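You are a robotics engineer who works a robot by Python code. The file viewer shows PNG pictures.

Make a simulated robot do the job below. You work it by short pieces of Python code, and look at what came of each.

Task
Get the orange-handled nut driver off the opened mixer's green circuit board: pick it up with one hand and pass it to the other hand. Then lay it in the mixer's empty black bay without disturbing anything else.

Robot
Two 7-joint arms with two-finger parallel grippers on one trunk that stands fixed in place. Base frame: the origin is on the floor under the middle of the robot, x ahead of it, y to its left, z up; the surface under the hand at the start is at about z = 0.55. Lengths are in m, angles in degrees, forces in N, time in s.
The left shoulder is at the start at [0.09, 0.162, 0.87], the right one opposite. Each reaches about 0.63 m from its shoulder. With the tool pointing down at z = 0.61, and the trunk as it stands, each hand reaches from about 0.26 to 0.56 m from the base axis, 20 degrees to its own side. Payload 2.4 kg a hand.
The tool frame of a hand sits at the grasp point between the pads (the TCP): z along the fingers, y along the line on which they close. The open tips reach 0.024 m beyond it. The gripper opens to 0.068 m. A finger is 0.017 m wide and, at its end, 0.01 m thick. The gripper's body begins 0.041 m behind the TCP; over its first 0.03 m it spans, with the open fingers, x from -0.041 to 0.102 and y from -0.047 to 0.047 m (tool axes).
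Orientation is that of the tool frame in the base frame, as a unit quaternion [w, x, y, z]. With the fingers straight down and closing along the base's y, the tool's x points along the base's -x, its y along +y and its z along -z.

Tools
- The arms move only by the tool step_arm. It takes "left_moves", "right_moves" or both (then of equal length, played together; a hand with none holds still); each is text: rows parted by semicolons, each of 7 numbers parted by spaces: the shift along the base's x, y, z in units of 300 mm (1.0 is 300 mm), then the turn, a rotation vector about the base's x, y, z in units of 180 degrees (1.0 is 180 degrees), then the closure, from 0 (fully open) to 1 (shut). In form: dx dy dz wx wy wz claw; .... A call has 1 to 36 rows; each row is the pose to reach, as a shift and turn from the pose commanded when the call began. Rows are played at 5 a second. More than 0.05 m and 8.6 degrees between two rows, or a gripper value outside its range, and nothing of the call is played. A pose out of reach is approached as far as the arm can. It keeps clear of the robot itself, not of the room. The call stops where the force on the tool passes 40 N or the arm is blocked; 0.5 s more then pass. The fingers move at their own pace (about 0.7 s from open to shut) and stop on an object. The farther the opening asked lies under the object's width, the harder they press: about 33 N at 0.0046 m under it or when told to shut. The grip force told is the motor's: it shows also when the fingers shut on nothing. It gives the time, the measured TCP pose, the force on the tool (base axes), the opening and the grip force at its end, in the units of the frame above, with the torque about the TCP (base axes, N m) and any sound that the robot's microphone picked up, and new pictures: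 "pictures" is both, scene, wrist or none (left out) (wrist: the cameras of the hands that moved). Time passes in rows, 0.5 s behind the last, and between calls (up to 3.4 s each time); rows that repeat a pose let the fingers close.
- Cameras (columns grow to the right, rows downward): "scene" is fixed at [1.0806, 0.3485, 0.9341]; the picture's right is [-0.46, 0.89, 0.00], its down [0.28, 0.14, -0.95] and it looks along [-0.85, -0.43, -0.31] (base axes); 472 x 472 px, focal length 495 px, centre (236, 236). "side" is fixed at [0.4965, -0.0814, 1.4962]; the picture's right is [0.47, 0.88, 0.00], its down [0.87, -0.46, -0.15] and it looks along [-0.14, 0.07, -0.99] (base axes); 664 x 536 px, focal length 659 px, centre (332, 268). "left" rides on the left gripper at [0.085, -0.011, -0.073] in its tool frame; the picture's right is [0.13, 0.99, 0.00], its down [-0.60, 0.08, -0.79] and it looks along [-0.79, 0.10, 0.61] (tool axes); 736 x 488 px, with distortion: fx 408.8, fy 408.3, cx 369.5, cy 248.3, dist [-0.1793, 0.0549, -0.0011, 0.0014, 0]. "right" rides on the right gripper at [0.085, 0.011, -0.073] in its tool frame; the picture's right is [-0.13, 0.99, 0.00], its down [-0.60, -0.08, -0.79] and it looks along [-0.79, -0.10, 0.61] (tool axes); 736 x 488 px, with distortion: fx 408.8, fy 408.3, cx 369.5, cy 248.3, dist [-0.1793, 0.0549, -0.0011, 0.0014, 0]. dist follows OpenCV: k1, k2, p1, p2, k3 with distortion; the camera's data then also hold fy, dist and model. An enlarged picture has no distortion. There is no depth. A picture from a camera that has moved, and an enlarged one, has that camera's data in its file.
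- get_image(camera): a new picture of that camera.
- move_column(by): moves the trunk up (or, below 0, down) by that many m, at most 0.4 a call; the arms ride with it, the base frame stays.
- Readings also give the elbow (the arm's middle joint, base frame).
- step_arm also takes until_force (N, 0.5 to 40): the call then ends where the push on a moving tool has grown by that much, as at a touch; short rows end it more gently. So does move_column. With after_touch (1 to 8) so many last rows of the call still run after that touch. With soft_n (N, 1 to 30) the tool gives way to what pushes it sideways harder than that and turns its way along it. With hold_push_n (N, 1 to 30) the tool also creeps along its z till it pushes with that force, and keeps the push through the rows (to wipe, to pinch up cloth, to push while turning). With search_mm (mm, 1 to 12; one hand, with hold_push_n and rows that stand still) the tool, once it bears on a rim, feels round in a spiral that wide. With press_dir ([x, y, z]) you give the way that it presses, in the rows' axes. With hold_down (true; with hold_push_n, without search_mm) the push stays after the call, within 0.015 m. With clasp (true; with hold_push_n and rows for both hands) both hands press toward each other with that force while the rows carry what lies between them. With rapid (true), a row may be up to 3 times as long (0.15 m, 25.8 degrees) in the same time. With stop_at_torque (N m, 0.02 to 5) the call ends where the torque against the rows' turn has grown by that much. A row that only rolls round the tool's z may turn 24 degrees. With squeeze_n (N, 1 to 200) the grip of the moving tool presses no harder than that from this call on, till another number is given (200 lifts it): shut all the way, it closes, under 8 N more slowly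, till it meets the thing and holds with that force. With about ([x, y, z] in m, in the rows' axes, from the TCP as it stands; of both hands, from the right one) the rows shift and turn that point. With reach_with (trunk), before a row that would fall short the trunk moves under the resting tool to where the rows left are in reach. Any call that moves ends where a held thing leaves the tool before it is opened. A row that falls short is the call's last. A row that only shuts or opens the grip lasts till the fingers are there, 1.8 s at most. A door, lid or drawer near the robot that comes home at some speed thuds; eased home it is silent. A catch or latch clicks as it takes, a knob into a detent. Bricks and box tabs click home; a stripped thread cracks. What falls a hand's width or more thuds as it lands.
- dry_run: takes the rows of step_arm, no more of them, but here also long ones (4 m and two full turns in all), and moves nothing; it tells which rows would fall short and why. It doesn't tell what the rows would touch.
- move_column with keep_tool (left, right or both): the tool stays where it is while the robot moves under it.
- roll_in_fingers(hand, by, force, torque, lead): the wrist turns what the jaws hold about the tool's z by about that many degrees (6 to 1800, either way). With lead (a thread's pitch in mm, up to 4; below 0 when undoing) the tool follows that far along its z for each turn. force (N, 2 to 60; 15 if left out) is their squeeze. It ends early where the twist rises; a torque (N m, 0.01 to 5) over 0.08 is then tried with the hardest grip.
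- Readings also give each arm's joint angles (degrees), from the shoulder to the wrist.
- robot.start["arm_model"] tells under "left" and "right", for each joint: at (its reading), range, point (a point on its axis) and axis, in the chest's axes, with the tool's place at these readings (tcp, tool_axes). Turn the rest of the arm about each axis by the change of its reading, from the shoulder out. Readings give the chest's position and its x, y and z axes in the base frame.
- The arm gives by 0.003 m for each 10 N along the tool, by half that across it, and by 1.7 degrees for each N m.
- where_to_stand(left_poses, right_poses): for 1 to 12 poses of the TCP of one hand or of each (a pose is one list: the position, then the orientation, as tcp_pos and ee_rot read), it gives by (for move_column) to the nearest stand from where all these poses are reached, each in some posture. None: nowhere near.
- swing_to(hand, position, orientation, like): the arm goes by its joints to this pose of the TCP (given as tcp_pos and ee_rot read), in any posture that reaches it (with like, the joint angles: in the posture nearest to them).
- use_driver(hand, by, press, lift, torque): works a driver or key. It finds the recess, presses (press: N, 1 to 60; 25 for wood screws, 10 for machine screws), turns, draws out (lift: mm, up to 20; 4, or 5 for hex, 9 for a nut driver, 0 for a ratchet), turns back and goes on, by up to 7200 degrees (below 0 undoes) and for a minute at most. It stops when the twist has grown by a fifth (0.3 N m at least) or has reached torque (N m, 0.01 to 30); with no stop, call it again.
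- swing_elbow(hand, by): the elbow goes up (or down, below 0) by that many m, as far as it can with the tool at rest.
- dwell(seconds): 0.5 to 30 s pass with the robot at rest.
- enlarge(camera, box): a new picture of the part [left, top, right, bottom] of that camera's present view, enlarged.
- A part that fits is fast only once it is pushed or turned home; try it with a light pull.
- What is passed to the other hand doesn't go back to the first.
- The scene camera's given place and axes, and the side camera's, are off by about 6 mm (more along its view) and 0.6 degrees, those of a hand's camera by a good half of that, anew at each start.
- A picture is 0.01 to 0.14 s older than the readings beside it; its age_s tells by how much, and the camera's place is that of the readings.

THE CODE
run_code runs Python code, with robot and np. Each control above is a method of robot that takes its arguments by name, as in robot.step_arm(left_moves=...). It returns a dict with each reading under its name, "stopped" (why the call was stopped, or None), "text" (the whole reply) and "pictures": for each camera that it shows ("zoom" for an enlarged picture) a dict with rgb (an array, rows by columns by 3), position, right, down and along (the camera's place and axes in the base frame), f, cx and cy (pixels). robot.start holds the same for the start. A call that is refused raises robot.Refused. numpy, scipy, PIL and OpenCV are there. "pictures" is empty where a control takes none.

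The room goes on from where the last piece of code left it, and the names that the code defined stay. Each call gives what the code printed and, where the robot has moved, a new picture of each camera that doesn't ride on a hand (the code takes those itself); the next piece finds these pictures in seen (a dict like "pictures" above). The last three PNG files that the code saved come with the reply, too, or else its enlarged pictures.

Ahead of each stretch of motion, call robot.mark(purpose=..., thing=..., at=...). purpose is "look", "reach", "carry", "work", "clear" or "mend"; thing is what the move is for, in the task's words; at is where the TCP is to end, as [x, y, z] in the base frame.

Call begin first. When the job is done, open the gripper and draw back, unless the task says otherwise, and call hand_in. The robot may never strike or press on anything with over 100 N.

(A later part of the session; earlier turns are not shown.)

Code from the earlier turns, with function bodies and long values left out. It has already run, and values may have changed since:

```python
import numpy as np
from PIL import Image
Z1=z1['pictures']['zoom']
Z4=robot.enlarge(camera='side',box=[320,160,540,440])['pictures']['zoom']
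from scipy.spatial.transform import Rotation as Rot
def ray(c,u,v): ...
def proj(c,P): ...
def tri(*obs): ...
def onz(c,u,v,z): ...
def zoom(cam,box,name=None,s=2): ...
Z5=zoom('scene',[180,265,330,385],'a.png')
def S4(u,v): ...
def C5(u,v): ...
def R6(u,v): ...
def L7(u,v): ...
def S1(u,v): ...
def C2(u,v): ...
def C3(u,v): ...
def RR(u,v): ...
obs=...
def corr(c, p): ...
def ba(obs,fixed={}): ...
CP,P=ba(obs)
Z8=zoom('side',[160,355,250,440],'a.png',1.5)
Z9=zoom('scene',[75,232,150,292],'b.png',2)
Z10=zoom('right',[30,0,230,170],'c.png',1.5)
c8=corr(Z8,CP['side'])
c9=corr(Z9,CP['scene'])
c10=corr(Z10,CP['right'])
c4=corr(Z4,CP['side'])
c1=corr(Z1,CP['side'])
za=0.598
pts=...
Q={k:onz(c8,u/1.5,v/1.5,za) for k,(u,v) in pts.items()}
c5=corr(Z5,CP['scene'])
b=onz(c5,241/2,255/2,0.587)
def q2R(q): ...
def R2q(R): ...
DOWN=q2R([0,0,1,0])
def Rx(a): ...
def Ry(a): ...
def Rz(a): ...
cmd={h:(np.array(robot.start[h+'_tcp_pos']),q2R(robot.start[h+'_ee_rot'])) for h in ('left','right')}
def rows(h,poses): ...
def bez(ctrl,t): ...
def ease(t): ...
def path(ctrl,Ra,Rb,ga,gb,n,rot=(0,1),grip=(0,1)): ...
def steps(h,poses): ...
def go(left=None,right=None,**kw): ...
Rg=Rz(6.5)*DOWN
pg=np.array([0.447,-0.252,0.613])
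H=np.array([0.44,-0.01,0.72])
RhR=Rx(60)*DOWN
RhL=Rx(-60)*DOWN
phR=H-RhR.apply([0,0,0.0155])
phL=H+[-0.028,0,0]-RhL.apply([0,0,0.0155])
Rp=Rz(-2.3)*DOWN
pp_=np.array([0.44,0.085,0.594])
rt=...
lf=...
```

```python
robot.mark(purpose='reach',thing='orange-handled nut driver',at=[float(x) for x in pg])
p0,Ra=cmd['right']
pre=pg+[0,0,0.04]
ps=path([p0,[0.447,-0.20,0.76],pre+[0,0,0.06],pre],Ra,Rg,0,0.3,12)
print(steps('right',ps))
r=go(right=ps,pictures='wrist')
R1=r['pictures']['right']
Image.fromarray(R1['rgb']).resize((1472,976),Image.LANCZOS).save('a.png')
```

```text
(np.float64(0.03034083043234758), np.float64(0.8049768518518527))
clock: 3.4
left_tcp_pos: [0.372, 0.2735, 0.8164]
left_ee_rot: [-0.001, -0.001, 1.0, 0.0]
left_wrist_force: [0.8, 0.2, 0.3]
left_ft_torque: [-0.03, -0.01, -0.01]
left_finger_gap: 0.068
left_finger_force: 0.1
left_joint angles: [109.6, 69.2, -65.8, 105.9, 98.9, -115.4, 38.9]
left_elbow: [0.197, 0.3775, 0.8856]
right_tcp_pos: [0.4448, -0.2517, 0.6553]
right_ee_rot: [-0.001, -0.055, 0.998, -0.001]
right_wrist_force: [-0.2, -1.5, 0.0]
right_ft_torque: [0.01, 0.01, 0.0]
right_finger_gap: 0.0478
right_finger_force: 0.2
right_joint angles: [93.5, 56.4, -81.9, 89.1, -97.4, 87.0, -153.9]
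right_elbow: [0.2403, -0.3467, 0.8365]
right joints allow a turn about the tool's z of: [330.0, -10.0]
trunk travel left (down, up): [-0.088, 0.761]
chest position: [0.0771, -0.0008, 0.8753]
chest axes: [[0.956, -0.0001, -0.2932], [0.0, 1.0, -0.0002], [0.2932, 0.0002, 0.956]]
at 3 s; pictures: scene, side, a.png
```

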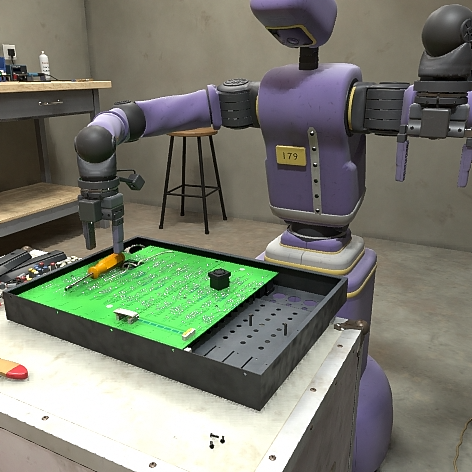

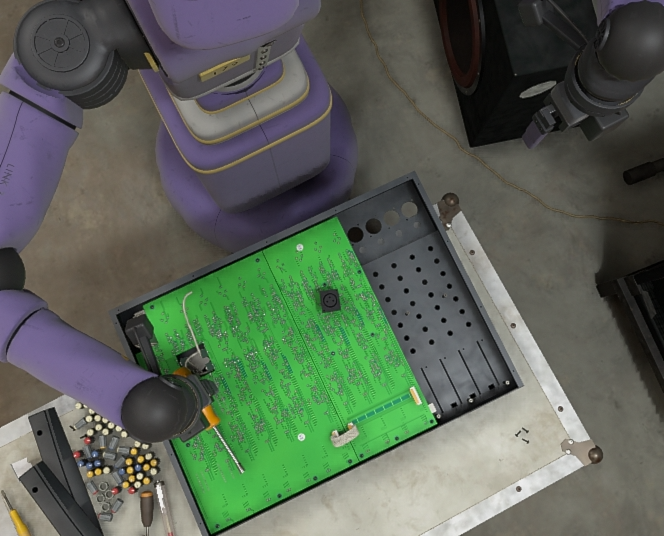

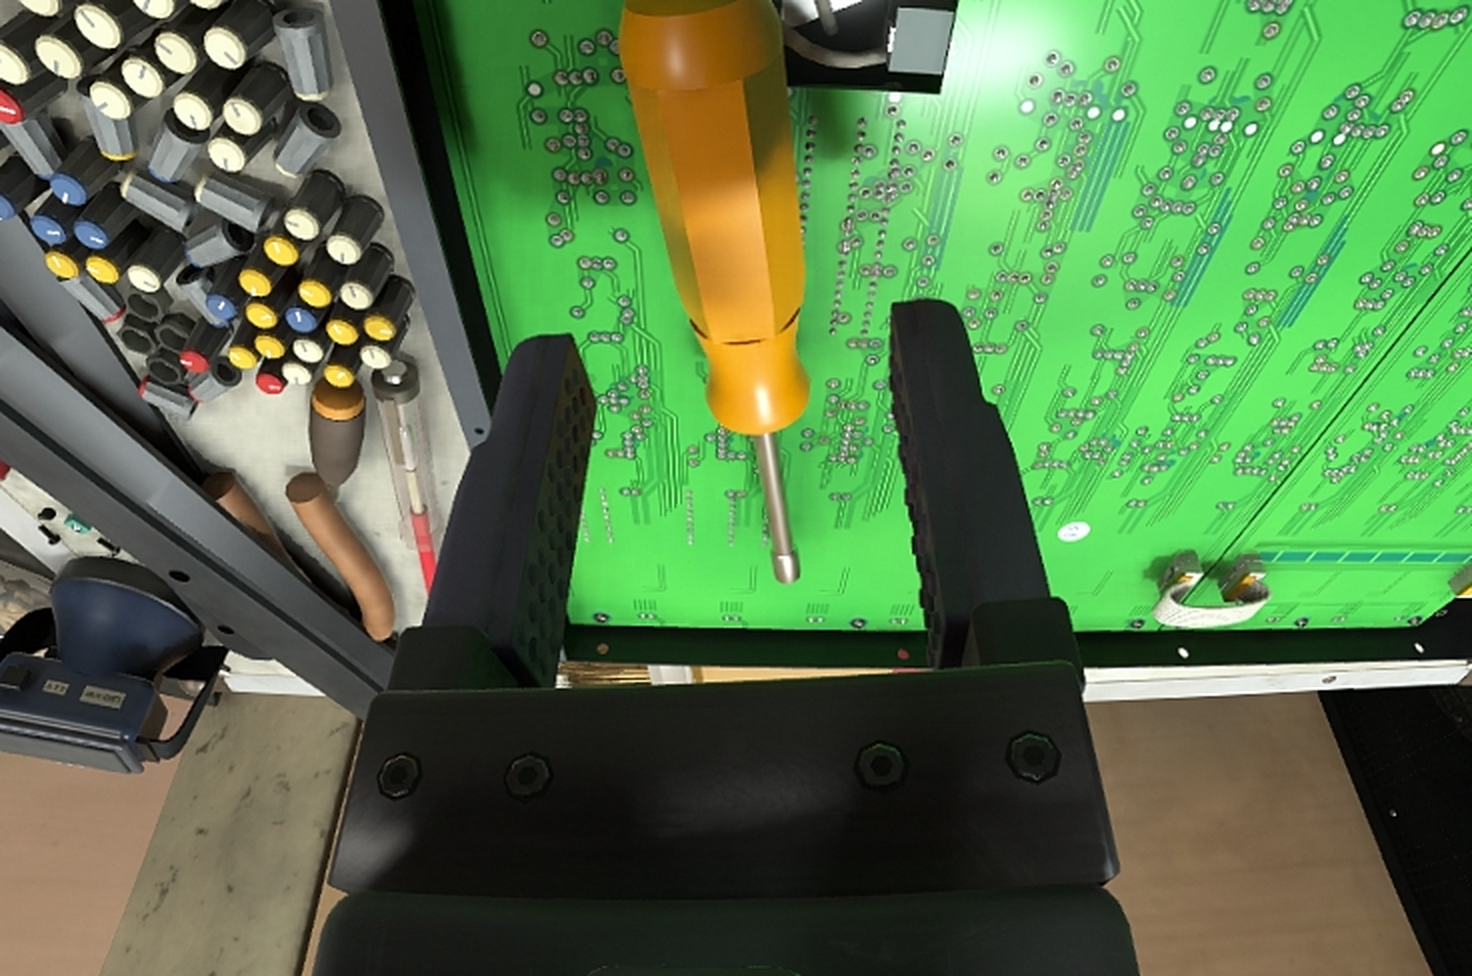

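```python
r=robot.get_image(camera='right');print(r['text'])
R1b=r['pictures']['right']
print(R1['position'],R1b['position'])
Image.fromarray(R1b['rgb']).resize((1472,976),Image.LANCZOS).save('a.png')
Z11=zoom('scene',[65,205,145,285],'b.png',2)
```

```text
taken
[ 0.3594 -0.2496  0.7267] [ 0.3594 -0.2496  0.7267]
at 3 s; pictures: a.png, b.png
```

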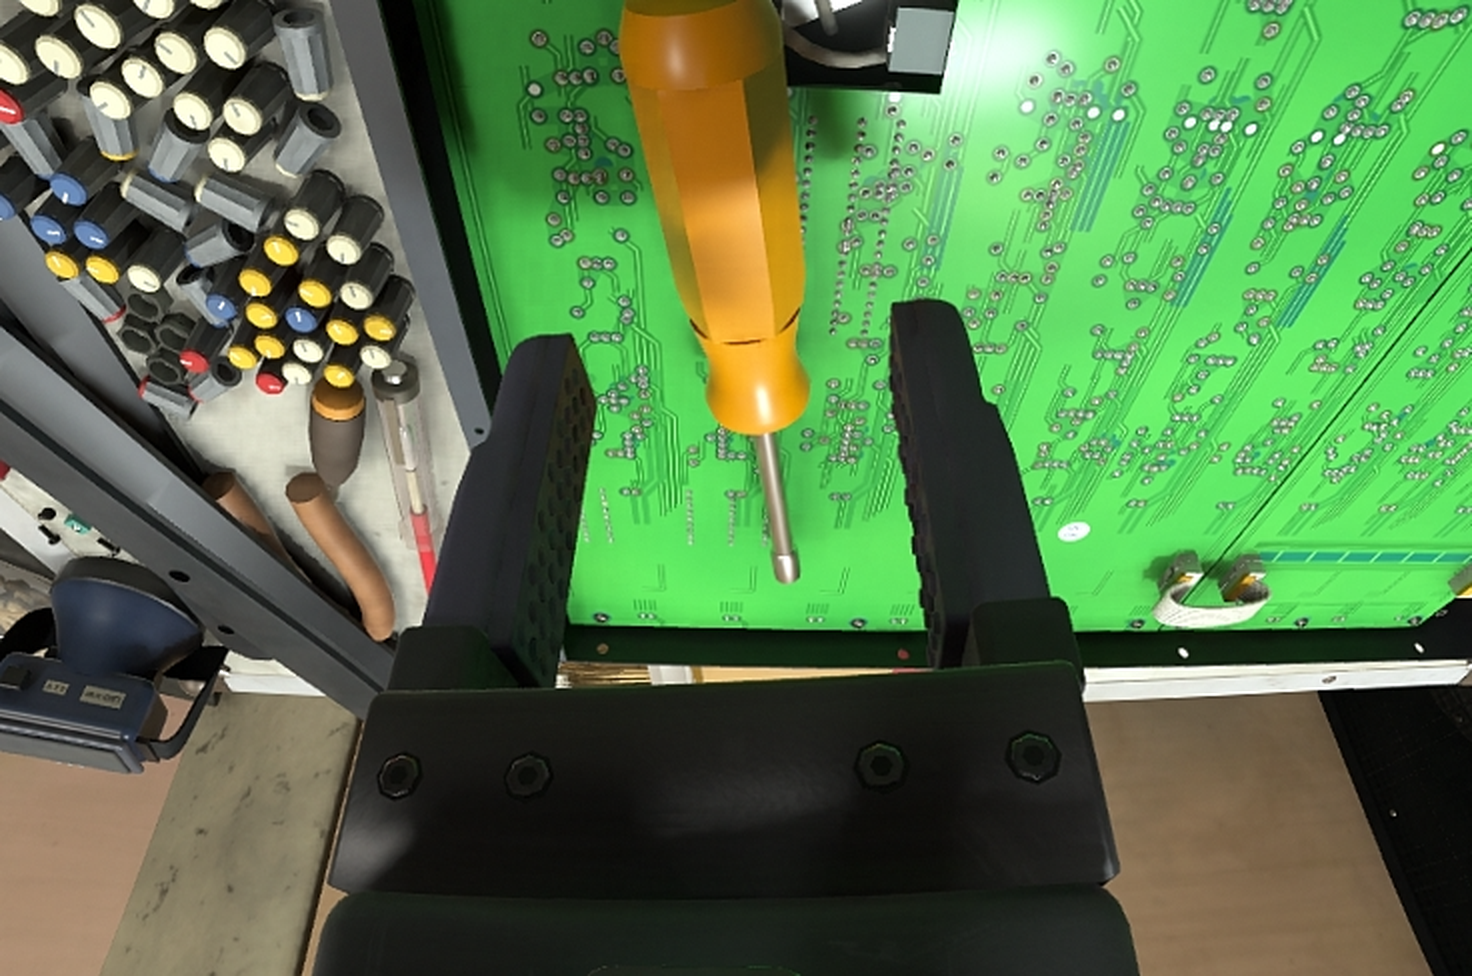

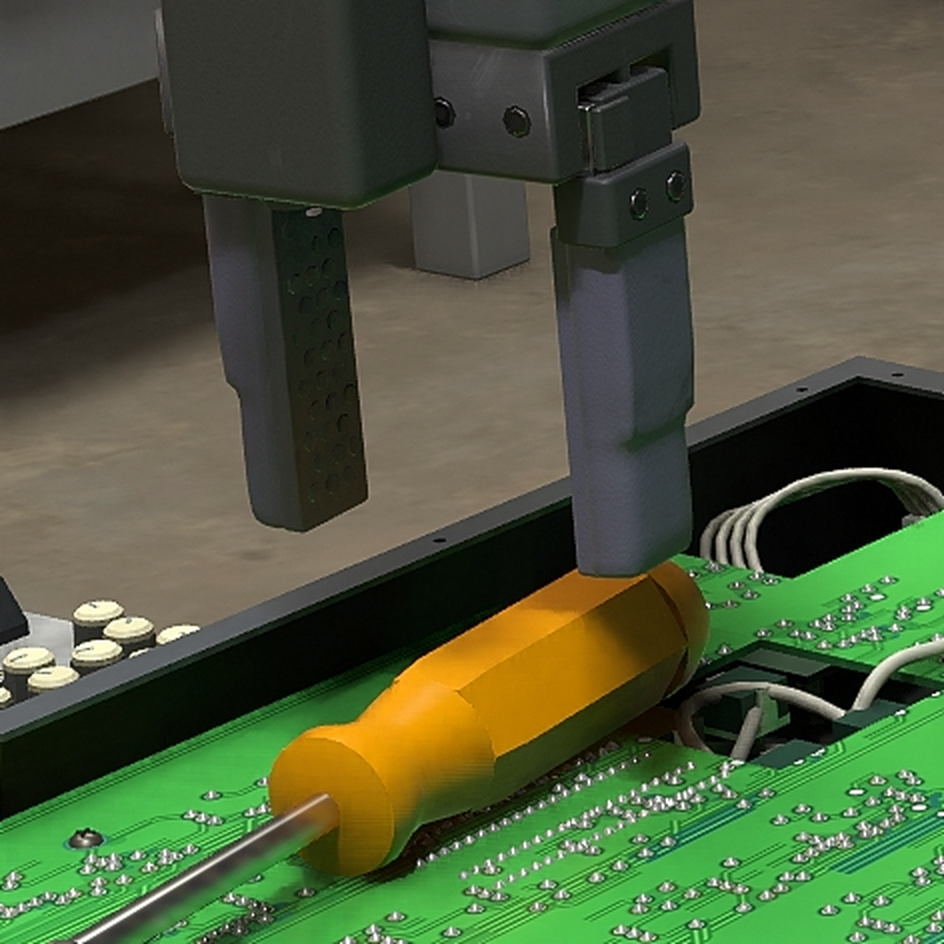

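```python
def Rb(u,v): return ('right',R1b,u/2,v/2)
def C11(u,v): return ('scene',Z11,u/2,v/2)
def S8(u,v): return ('side',Z8,u/1.5,v/1.5)
def C9(u,v): return ('scene',Z9,u/2,v/2)
def R10(u,v): return ('right',Z10,u/1.5,v/1.5)
tp=np.array([0.4448,-0.2517,0.6553]);tR=q2R([-0.001,-0.055,0.998,-0.001])
fixed={'f1':tp+tR.apply([-0.0085,-0.0239,0.024]),'f2':tp+tR.apply([0.0085,-0.0239,0.024]),'f3':tp+tR.apply([-0.0085,0.0239,0.024]),'f4':tp+tR.apply([0.0085,0.0239,0.024])}
fo={'f1':[C11(303,531),Rb(597,405)],'f2':[C11(368,498),Rb(571,335)],'f3':[C11(579,573)],'f4':[Rb(892,303)]}
for n in fo:
    print(n,[(proj(corr(c,CP[k]),fixed[n])*2,u*2,v*2) for k,c,u,v in fo[n]])
obs.update(fo)
obs['QC'].append(Rb(1073,531));obs['tip'].append(Rb(787,575))
obs['vf']=[S8(503,492),C9(362,492),R10(544,293),Rb(773,338)]
obs['vfl']=[S8(430,541),C9(296,482),R10(498,306),Rb(709,341)]
obs['vb']=[S8(307,185),C9(566,369),Rb(743,82)]
obs['cut']=[S8(594,148),Rb(941,93)]
obs['w1']=[S8(141,370),R10(211,25),Rb(534,89)]
obs['w2']=[S8(701,106),R10(735,76),Rb(1027,106)][::2]
obs['w3']=[S8(310,530),R10(438,243),Rb(621,236)][::2]
obs['rimR']=[S1(159,410),R10(363,480),Rb(479,431)]
CP,P=ba(obs,fixed)
for k in CP: print(k,CP[k][:3],np.degrees(CP[k][3:]))
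for n in P: print(n,P[n],[round(float(np.linalg.norm(proj(corr(c,CP[k]),P[n])-[u,v])/c['f']*1000),1) for k,c,u,v in obs[n]])
```

```text
f1 [(array([314.3609, 503.7851]), 303.0, 531.0), (array([600.5966, 409.2178]), 597.0, 405.0)]
f2 [(array([381.6428, 469.157 ]), 368.0, 498.0), (array([572.6966, 332.5436]), 571.0, 335.0)]
f3 [(array([579.3789, 544.0894]), 579.0, 573.0)]
f4 [(array([890.6454, 301.3587]), 892.0, 303.0)]
side [ 0.0014 -0.0018  0.0049] [ 0.0724  0.1254 -0.2224]
scene [-0.0057  0.0002  0.0007] [-0.0292 -0.1835  0.0428]
right [ 0.0013 -0.0016 -0.002 ] [-0.0739 -0.1576 -0.4914]
left [-0.0003  0.0003  0.0002] [ 0.1616 -0.2477 -0.1878]
post1 [0.4733 0.053  0.5865] [0.3, 0.3, 0.2, 0.3]
post2 [0.476  0.111  0.5863] [0.3, 0.2, 0.1, 0.1]
post3 [0.6165 0.0717 0.5865] [0.4, 0.1, 0.3]
post4 [0.6188 0.1274 0.5866] [0.1, 0.0]
h71 [0.5226 0.0364 0.5677] [0.2, 0.1, 0.1, 0.1]
h72 [0.5238 0.0653 0.5676] [0.1, 0.1, 0.0, 0.1]
h73 [0.525  0.0943 0.5675] [0.3, 0.2, 0.2, 0.3]
h74 [0.5264 0.1231 0.5675] [0.2, 0.1]
h61 [0.5027 0.0372 0.5677] [0.2, 0.2, 0.1, 0.1]
h63 [0.5052 0.0951 0.5674] [0.4, 0.1, 0.3, 0.4]
h21 [0.4231 0.0407 0.5679] [0.1, 0.2, 0.0]
h22 [0.4243 0.0696 0.5676] [0.1, 0.1, 0.0]
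h23 [0.4255 0.0985 0.5675] [0.1, 0.1, 0.0]
h11 [0.4032 0.0415 0.568 ] [0.0, 0.0]
h13 [0.4058 0.0994 0.5676] [0.3, 0.3]
s1 [0.5508 0.0423 0.5677] [0.0, 0.1, 0.1, 0.2]
s3 [0.5533 0.1002 0.5675] [0.3, 0.1, 0.2, 0.1]
screwA [ 0.4769 -0.0042  0.5886] [0.1, 0.5, 0.1, 0.2]
screwB [0.392  0.0204 0.5892] [0.1, 0.1]
rimhole2 [0.5123 0.1424 0.6013] [0.2, 0.1, 0.1]
rimhole3 [0.6072 0.1387 0.6012] [0.3, 0.3, 0.2]
rimhole1 [0.4122 0.1464 0.6016] [0.3, 0.5, 0.2]
QC2 [ 0.323  -0.0368  0.589 ] [0.1, 0.1]
boardcorner [0.3079 0.0292 0.5886] [0.3, 0.3]
QC [ 0.5533 -0.1527  0.5883] [0.5, 0.6, 0.5, 0.3]
screwC [ 0.491  -0.2908  0.5892] [1.0, 0.7, 0.4]
tip [ 0.5557 -0.2393  0.6017] [0.8, 0.6, 1.8, 1.1]
collar [ 0.4864 -0.248   0.6001] [0.2, 0.2]
cornerFL [0.6304 0.1417 0.6011] [0.6, 0.4]
cornerNL [0.3033 0.1548 0.6023] [0.0, 0.0]
big1 [0.3381 0.0444 0.5587] [0.3, 0.3]
vf [ 0.4592 -0.2448  0.61  ] [0.4, 0.9, 0.5, 0.3]
vfl [ 0.4612 -0.2568  0.6083] [1.1, 3.0, 3.4, 1.4]
vb [ 0.4088 -0.2498  0.6119] [0.1, 0.1, 0.0]
cut [ 0.4209 -0.2158  0.5888] [0.0, 0.0]
w1 [ 0.4188 -0.2863  0.5897] [0.3, 0.1, 0.0]
w2 [ 0.4229 -0.2     0.5885] [0.4, 0.1]
w3 [ 0.4502 -0.2747  0.5892] [0.2, 0.0]
rimR [ 0.4926 -0.3118  0.6028] [0.6, 1.4, 0.9]
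f1 [ 0.4558 -0.2746  0.6313] [1.3, 4.8]
f2 [ 0.4389 -0.2764  0.6314] [1.9, 3.0]
f3 [ 0.4506 -0.2271  0.6312] [1.5]
f4 [ 0.4337 -0.2289  0.6313] [7.7]
at 3 s; pictures: none, as the robot has not moved
```

```python
p0,Ra=cmd['right']
pg=p0+[0.0005,-0.0003,-0.039]
robot.mark(purpose='reach',thing='orange-handled nut driver',at=[float(x) for x in pg])
ps=path([p0,pg],Ra,Ra,0.3,0.36,5)+[(pg,Ra,1.0)]
r=go(right=ps,pictures='wrist')
R2=r['pictures']['right'];rg=r
Image.fromarray(R2['rgb']).resize((1472,976),Image.LANCZOS).save('a.png')
Z12=zoom('scene',[60,215,145,300],'b.png',2)
```

```text
clock: 5.4
left_tcp_pos: [0.3721, 0.2735, 0.8164]
left_ee_rot: [-0.001, -0.001, 1.0, 0.0]
left_wrist_force: [-0.1, 0.2, 0.3]
left_ft_torque: [-0.01, 0.01, 0.01]
left_finger_gap: 0.068
left_finger_force: 0.1
left_joint angles: [109.6, 69.2, -65.8, 105.9, 98.9, -115.4, 38.9]
left_elbow: [0.197, 0.3775, 0.8856]
right_tcp_pos: [0.4464, -0.2523, 0.6146]
right_ee_rot: [0.001, -0.055, 0.998, 0.0]
right_wrist_force: [-0.4, 0.1, 0.5]
right_ft_torque: [0.01, -0.01, 0.02]
right_finger_gap: 0.0221
right_finger_force: 33.0
right_joint angles: [88.4, 54.8, -83.3, 86.1, -100.1, 80.6, -154.9]
right_elbow: [0.2402, -0.3419, 0.8247]
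right joints allow a turn about the tool's z of: [330.0, -10.0]
trunk travel left (down, up): [-0.088, 0.761]
chest position: [0.0772, -0.0009, 0.8753]
chest axes: [[0.956, -0.0001, -0.2933], [0.0, 1.0, -0.0002], [0.2933, 0.0001, 0.956]]
at 5 s; pictures: scene, side, a.png, b.png
```

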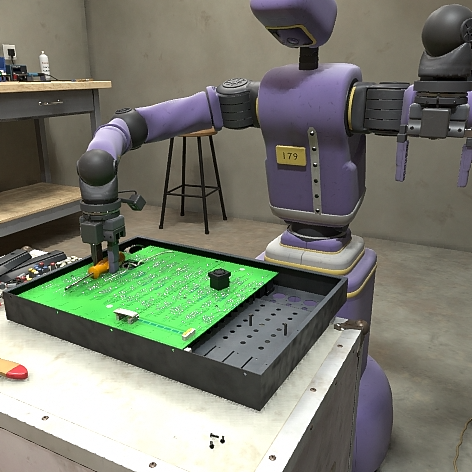

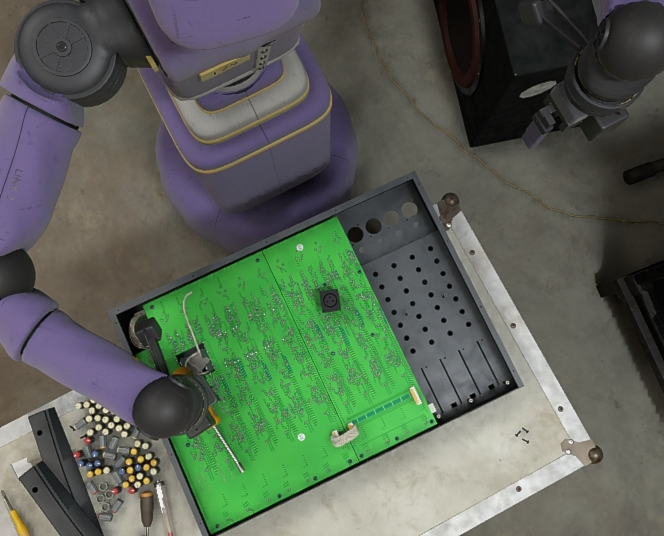

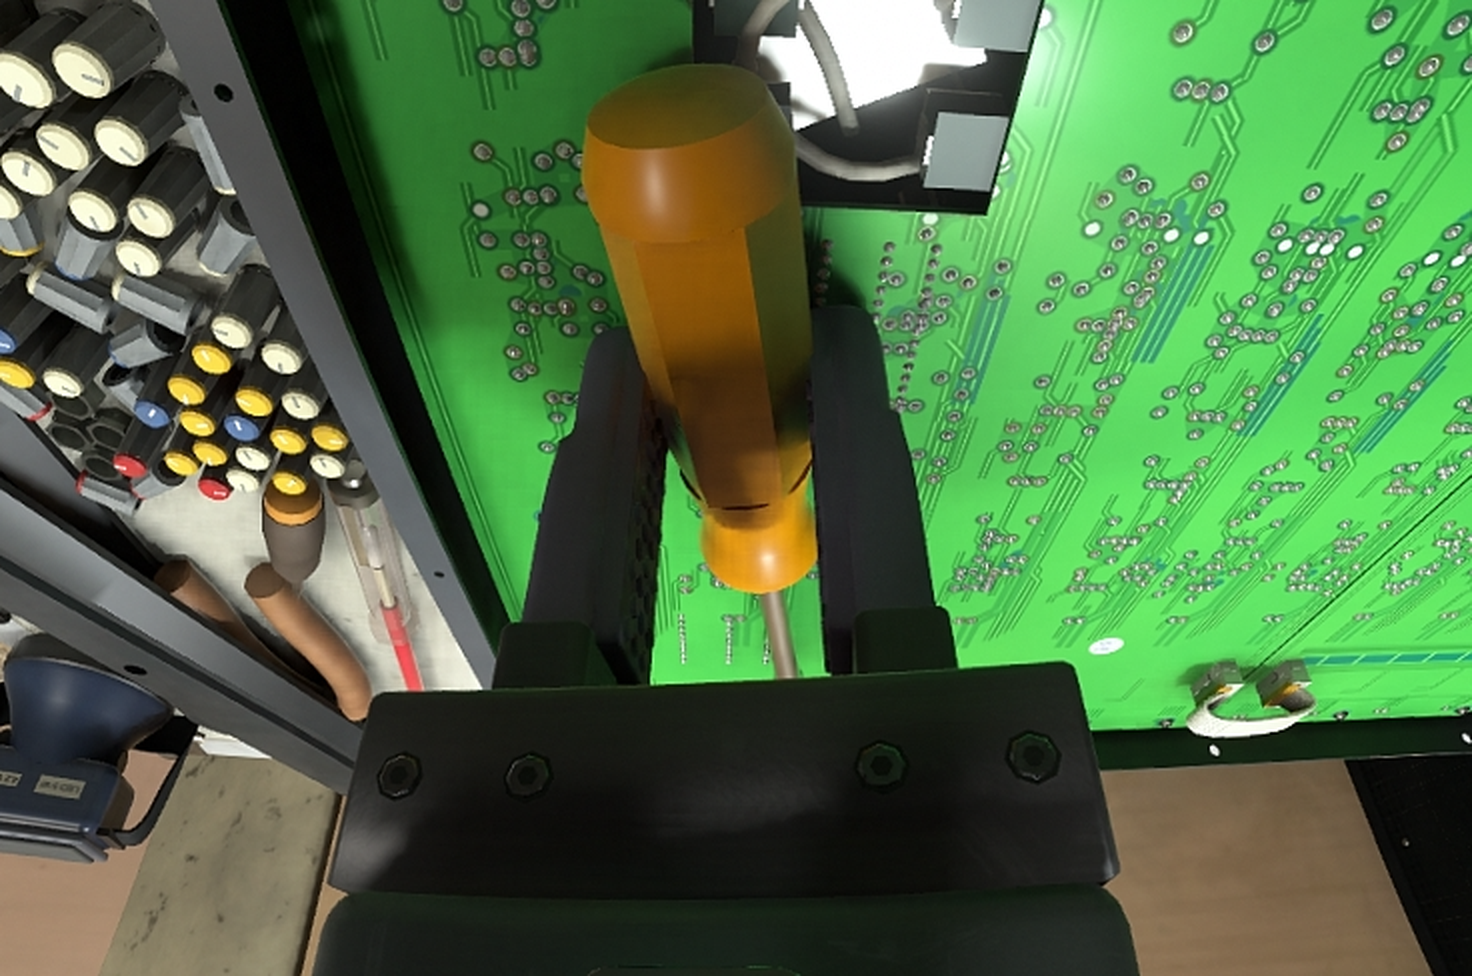

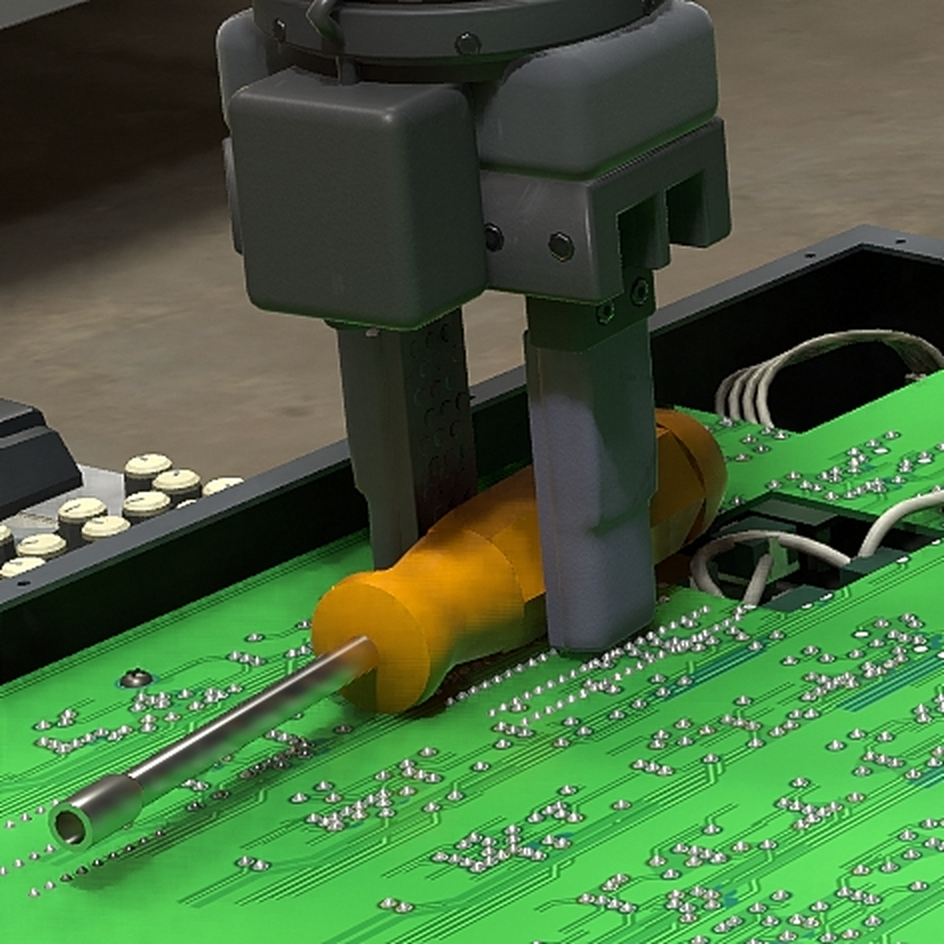

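```python
H=np.array([0.445,0.0,0.71])
phR=H-RhR.apply([0,0,0.0145])
phL=H+[-0.028,0,0]-RhL.apply([0,0,0.015])
preL=phL-RhL.apply([0,0,0.05])
p0,Ra=cmd['right']
N=18
psR=path([p0,p0+[0,0,0.09],phR+[0,-0.16,0.0],phR],Ra,RhR,1,1,N,rot=(0.2,1))
l0,La=cmd['left']
psL=path([l0,preL-RhL.apply([0,0,0.08]),preL],La,RhL,0,0.3,N,rot=(0,0.9))
print(steps('right',psR),steps('left',psL))
for a,b in zip(psR,psL): print(a[0],b[0])
print(robot.dry_run(left_moves=rows('left',psL+[(phL,RhL,0.3)]),right_moves=rows('right',psR+[psR[-1]]))['text'])
```

```text
(np.float64(0.024411575878806397), np.float64(6.262163601875088)) (np.float64(0.019655898634166814), np.float64(5.534969508138223))
[ 0.4475 -0.2523  0.6166] [0.3734 0.2733 0.8163]
[ 0.4475 -0.2519  0.6241] [0.375  0.2677 0.815 ]
[ 0.4474 -0.2505  0.6357] [0.3776 0.2589 0.813 ]
[ 0.4473 -0.2466  0.6505] [0.3809 0.2473 0.8102]
[ 0.4471 -0.2382  0.6668] [0.3847 0.2334 0.8067]
[ 0.4468 -0.2242  0.682 ] [0.3889 0.2178 0.8026]
[ 0.4465 -0.2051  0.694 ] [0.3933 0.2007 0.798 ]
[ 0.4461 -0.1829  0.7025] [0.3977 0.1828 0.7928]
[ 0.4458 -0.1592  0.7082] [0.402  0.1645 0.7872]
[ 0.4455 -0.1351  0.7119] [0.4059 0.1461 0.7812]
[ 0.4453 -0.1114  0.7143] [0.4093 0.1283 0.775 ]
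[ 0.4452 -0.0888  0.7157] [0.4121 0.1115 0.7686]
[ 0.4451 -0.068   0.7165] [0.4142 0.0962 0.7623]
[ 0.445  -0.0497  0.717 ] [0.4157 0.0828 0.7562]
[ 0.445  -0.0344  0.7172] [0.4165 0.0717 0.7508]
[ 0.445  -0.0226  0.7172] [0.4169 0.0634 0.7465]
[ 0.445  -0.0152  0.7172] [0.417  0.0581 0.7435]
[ 0.445  -0.0126  0.7172] [0.417  0.0563 0.7425]
every row is in reach
at 5 s; pictures: scene, side
```

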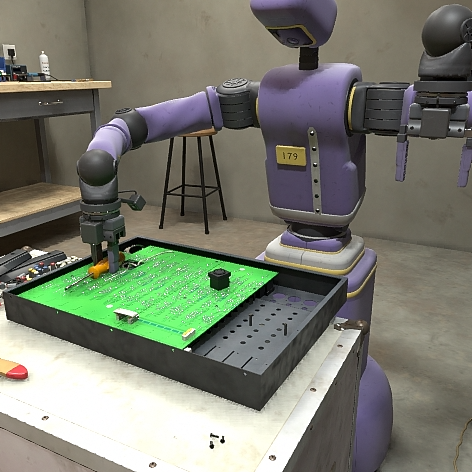

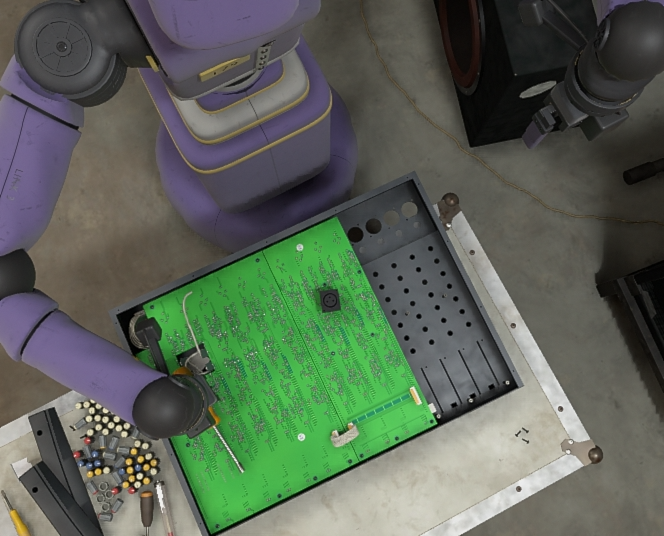

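```python
robot.mark(purpose='carry',thing='orange-handled nut driver',at=[float(x) for x in phR])
r=go(left=psL,right=psR,pictures='wrist');rh=r
R3=r['pictures']['right'];L3=r['pictures']['left']
Image.fromarray(R3['rgb']).resize((1472,976),Image.LANCZOS).save('a.png')
Image.fromarray(L3['rgb']).resize((1472,976),Image.LANCZOS).save('b.png')
u,v=proj(corr(robot.start['pictures']['side'],CP['side']),H)
Z13=zoom('side',[int(u-110),int(v-90),int(u+110),int(v+100)],'c.png',1.5)
```

```text
clock: 7.9
left_tcp_pos: [0.4092, 0.131, 0.7761]
left_ee_rot: [-0.001, -0.001, 0.927, -0.374]
left_wrist_force: [-0.1, -0.5, -0.5]
left_ft_torque: [0.01, 0.02, -0.02]
left_finger_gap: 0.054
left_finger_force: 0.0
left_joint angles: [91.7, 62.3, -63.7, 104.0, 119.6, -75.2, 39.4]
left_elbow: [0.2194, 0.362, 0.8453]
right_tcp_pos: [0.4447, -0.1167, 0.7145]
right_ee_rot: [-0.001, -0.03, 0.966, 0.256]
right_wrist_force: [-0.1, 0.1, 0.9]
right_ft_torque: [-0.02, -0.01, 0.0]
right_finger_gap: 0.0003
right_finger_force: 22.6
right_joint angles: [92.5, 49.3, -71.4, 93.8, -76.4, 78.7, -141.8]
right_elbow: [0.2634, -0.3265, 0.8379]
left joints allow a turn about the tool's z of: [220.0, -140.0]
right joints allow a turn about the tool's z of: [320.0, -30.0]
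trunk travel left (down, up): [-0.087, 0.762]
chest position: [0.0763, -0.0005, 0.8742]
chest axes: [[0.9557, -0.0001, -0.2943], [0.0, 1.0, -0.0003], [0.2943, 0.0003, 0.9557]]
heard: thud
stopped in row 11 (right hand): the held thing left the tool; the commanded pose is now the measured one
at 8 s; pictures: scene, side, a.png, b.png, c.png
```

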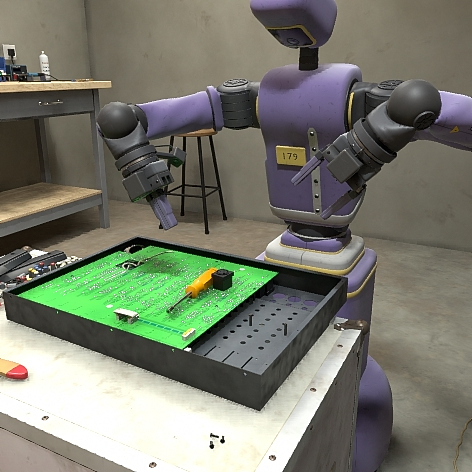

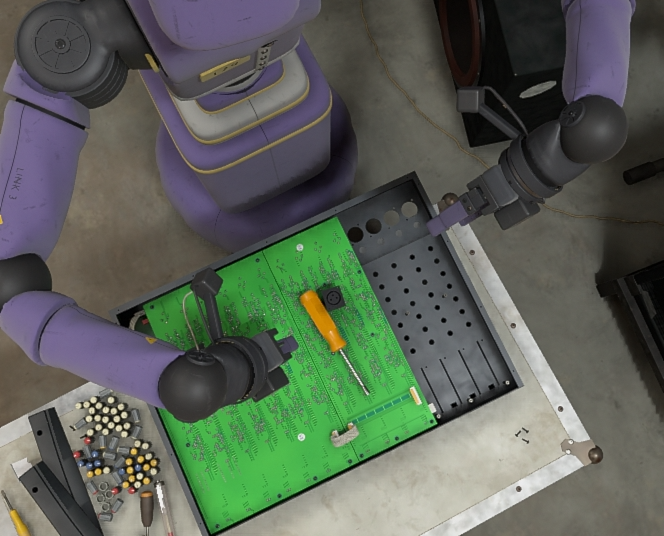

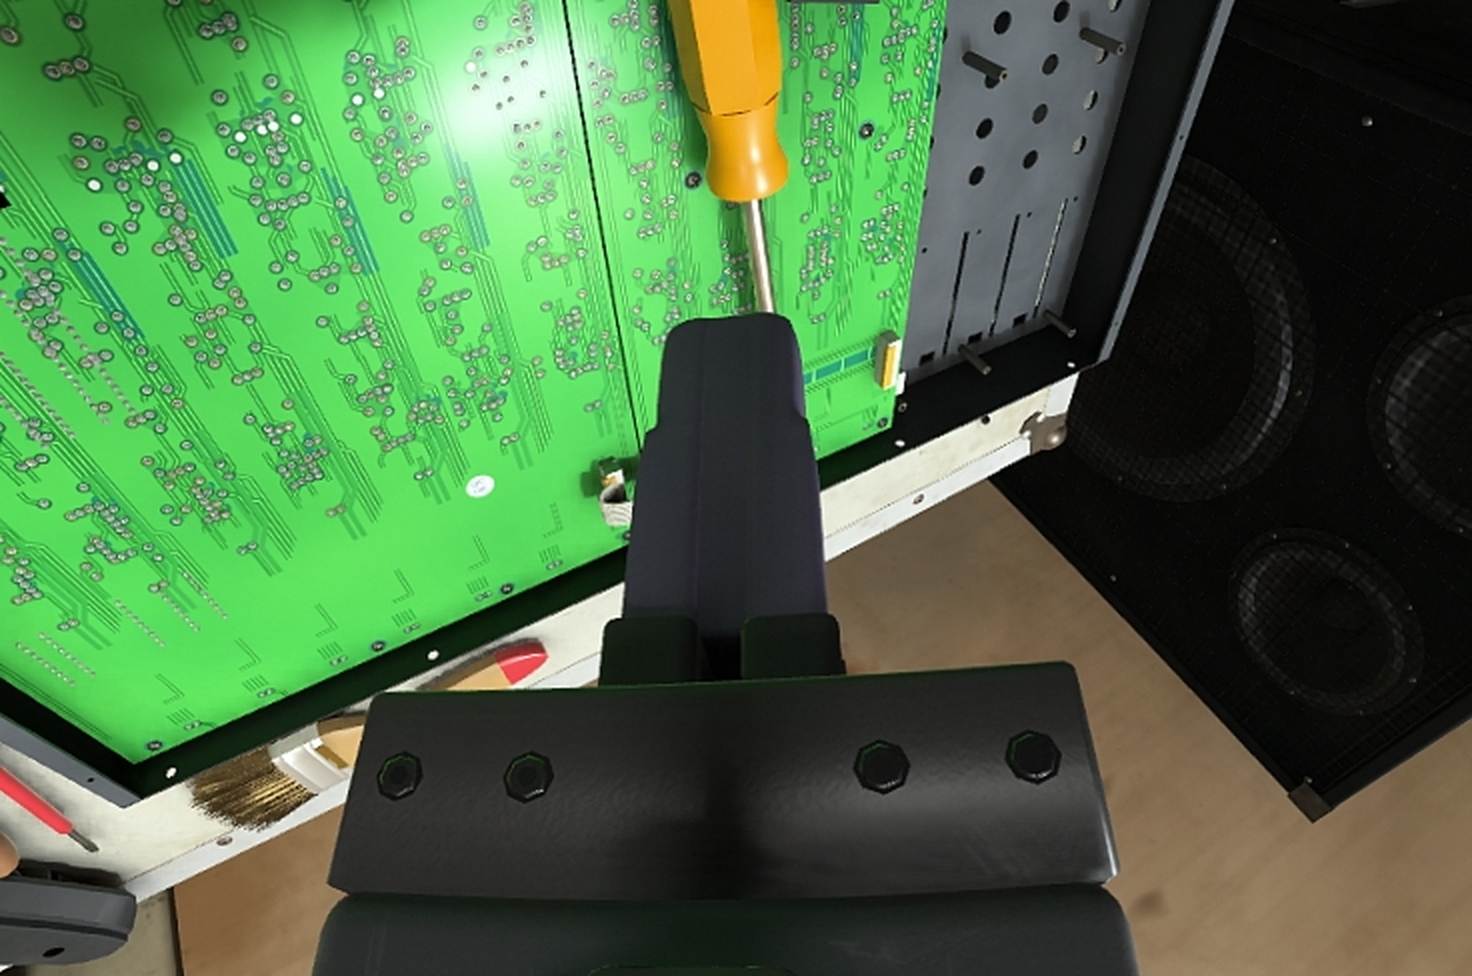

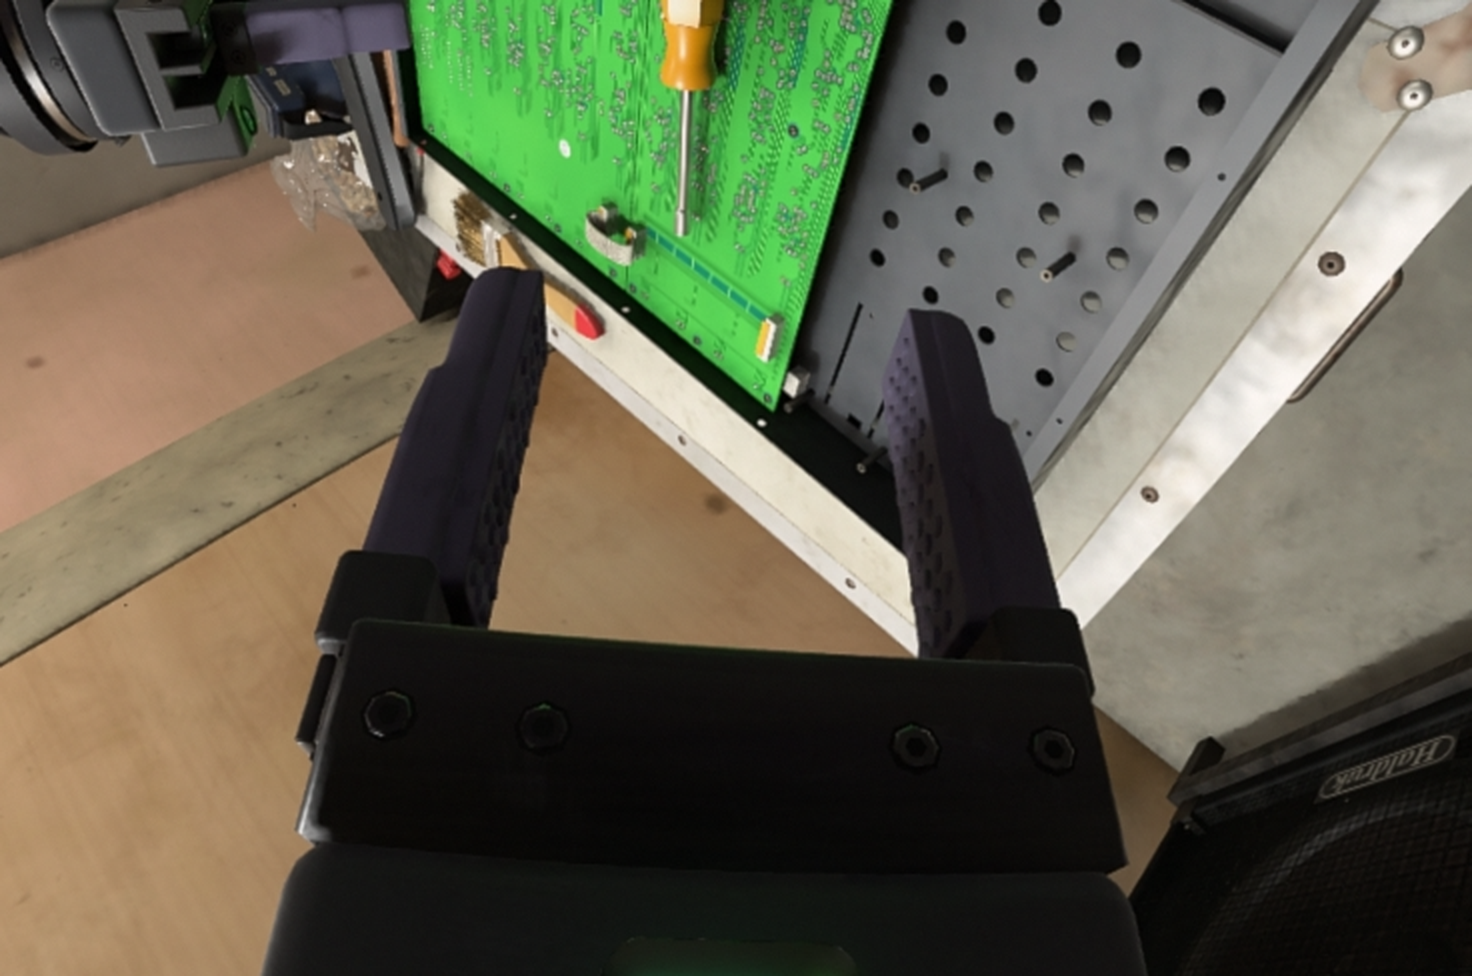

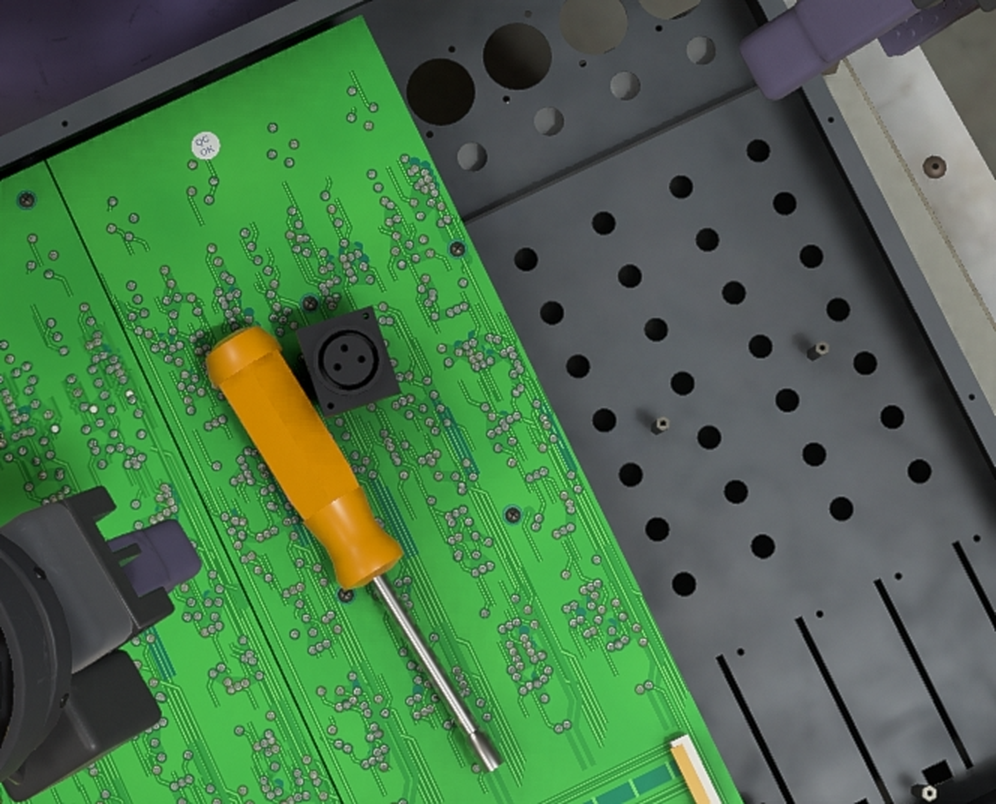

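```python
Z14=zoom('side',[280,270,400,405],'a.png',1.5)
Z15=zoom('scene',[160,250,245,325],'b.png',2)
Z16=zoom('scene',[180,265,330,385],'c.png',2)
```

```text
at 8 s; pictures: a.png, b.png, c.png
```

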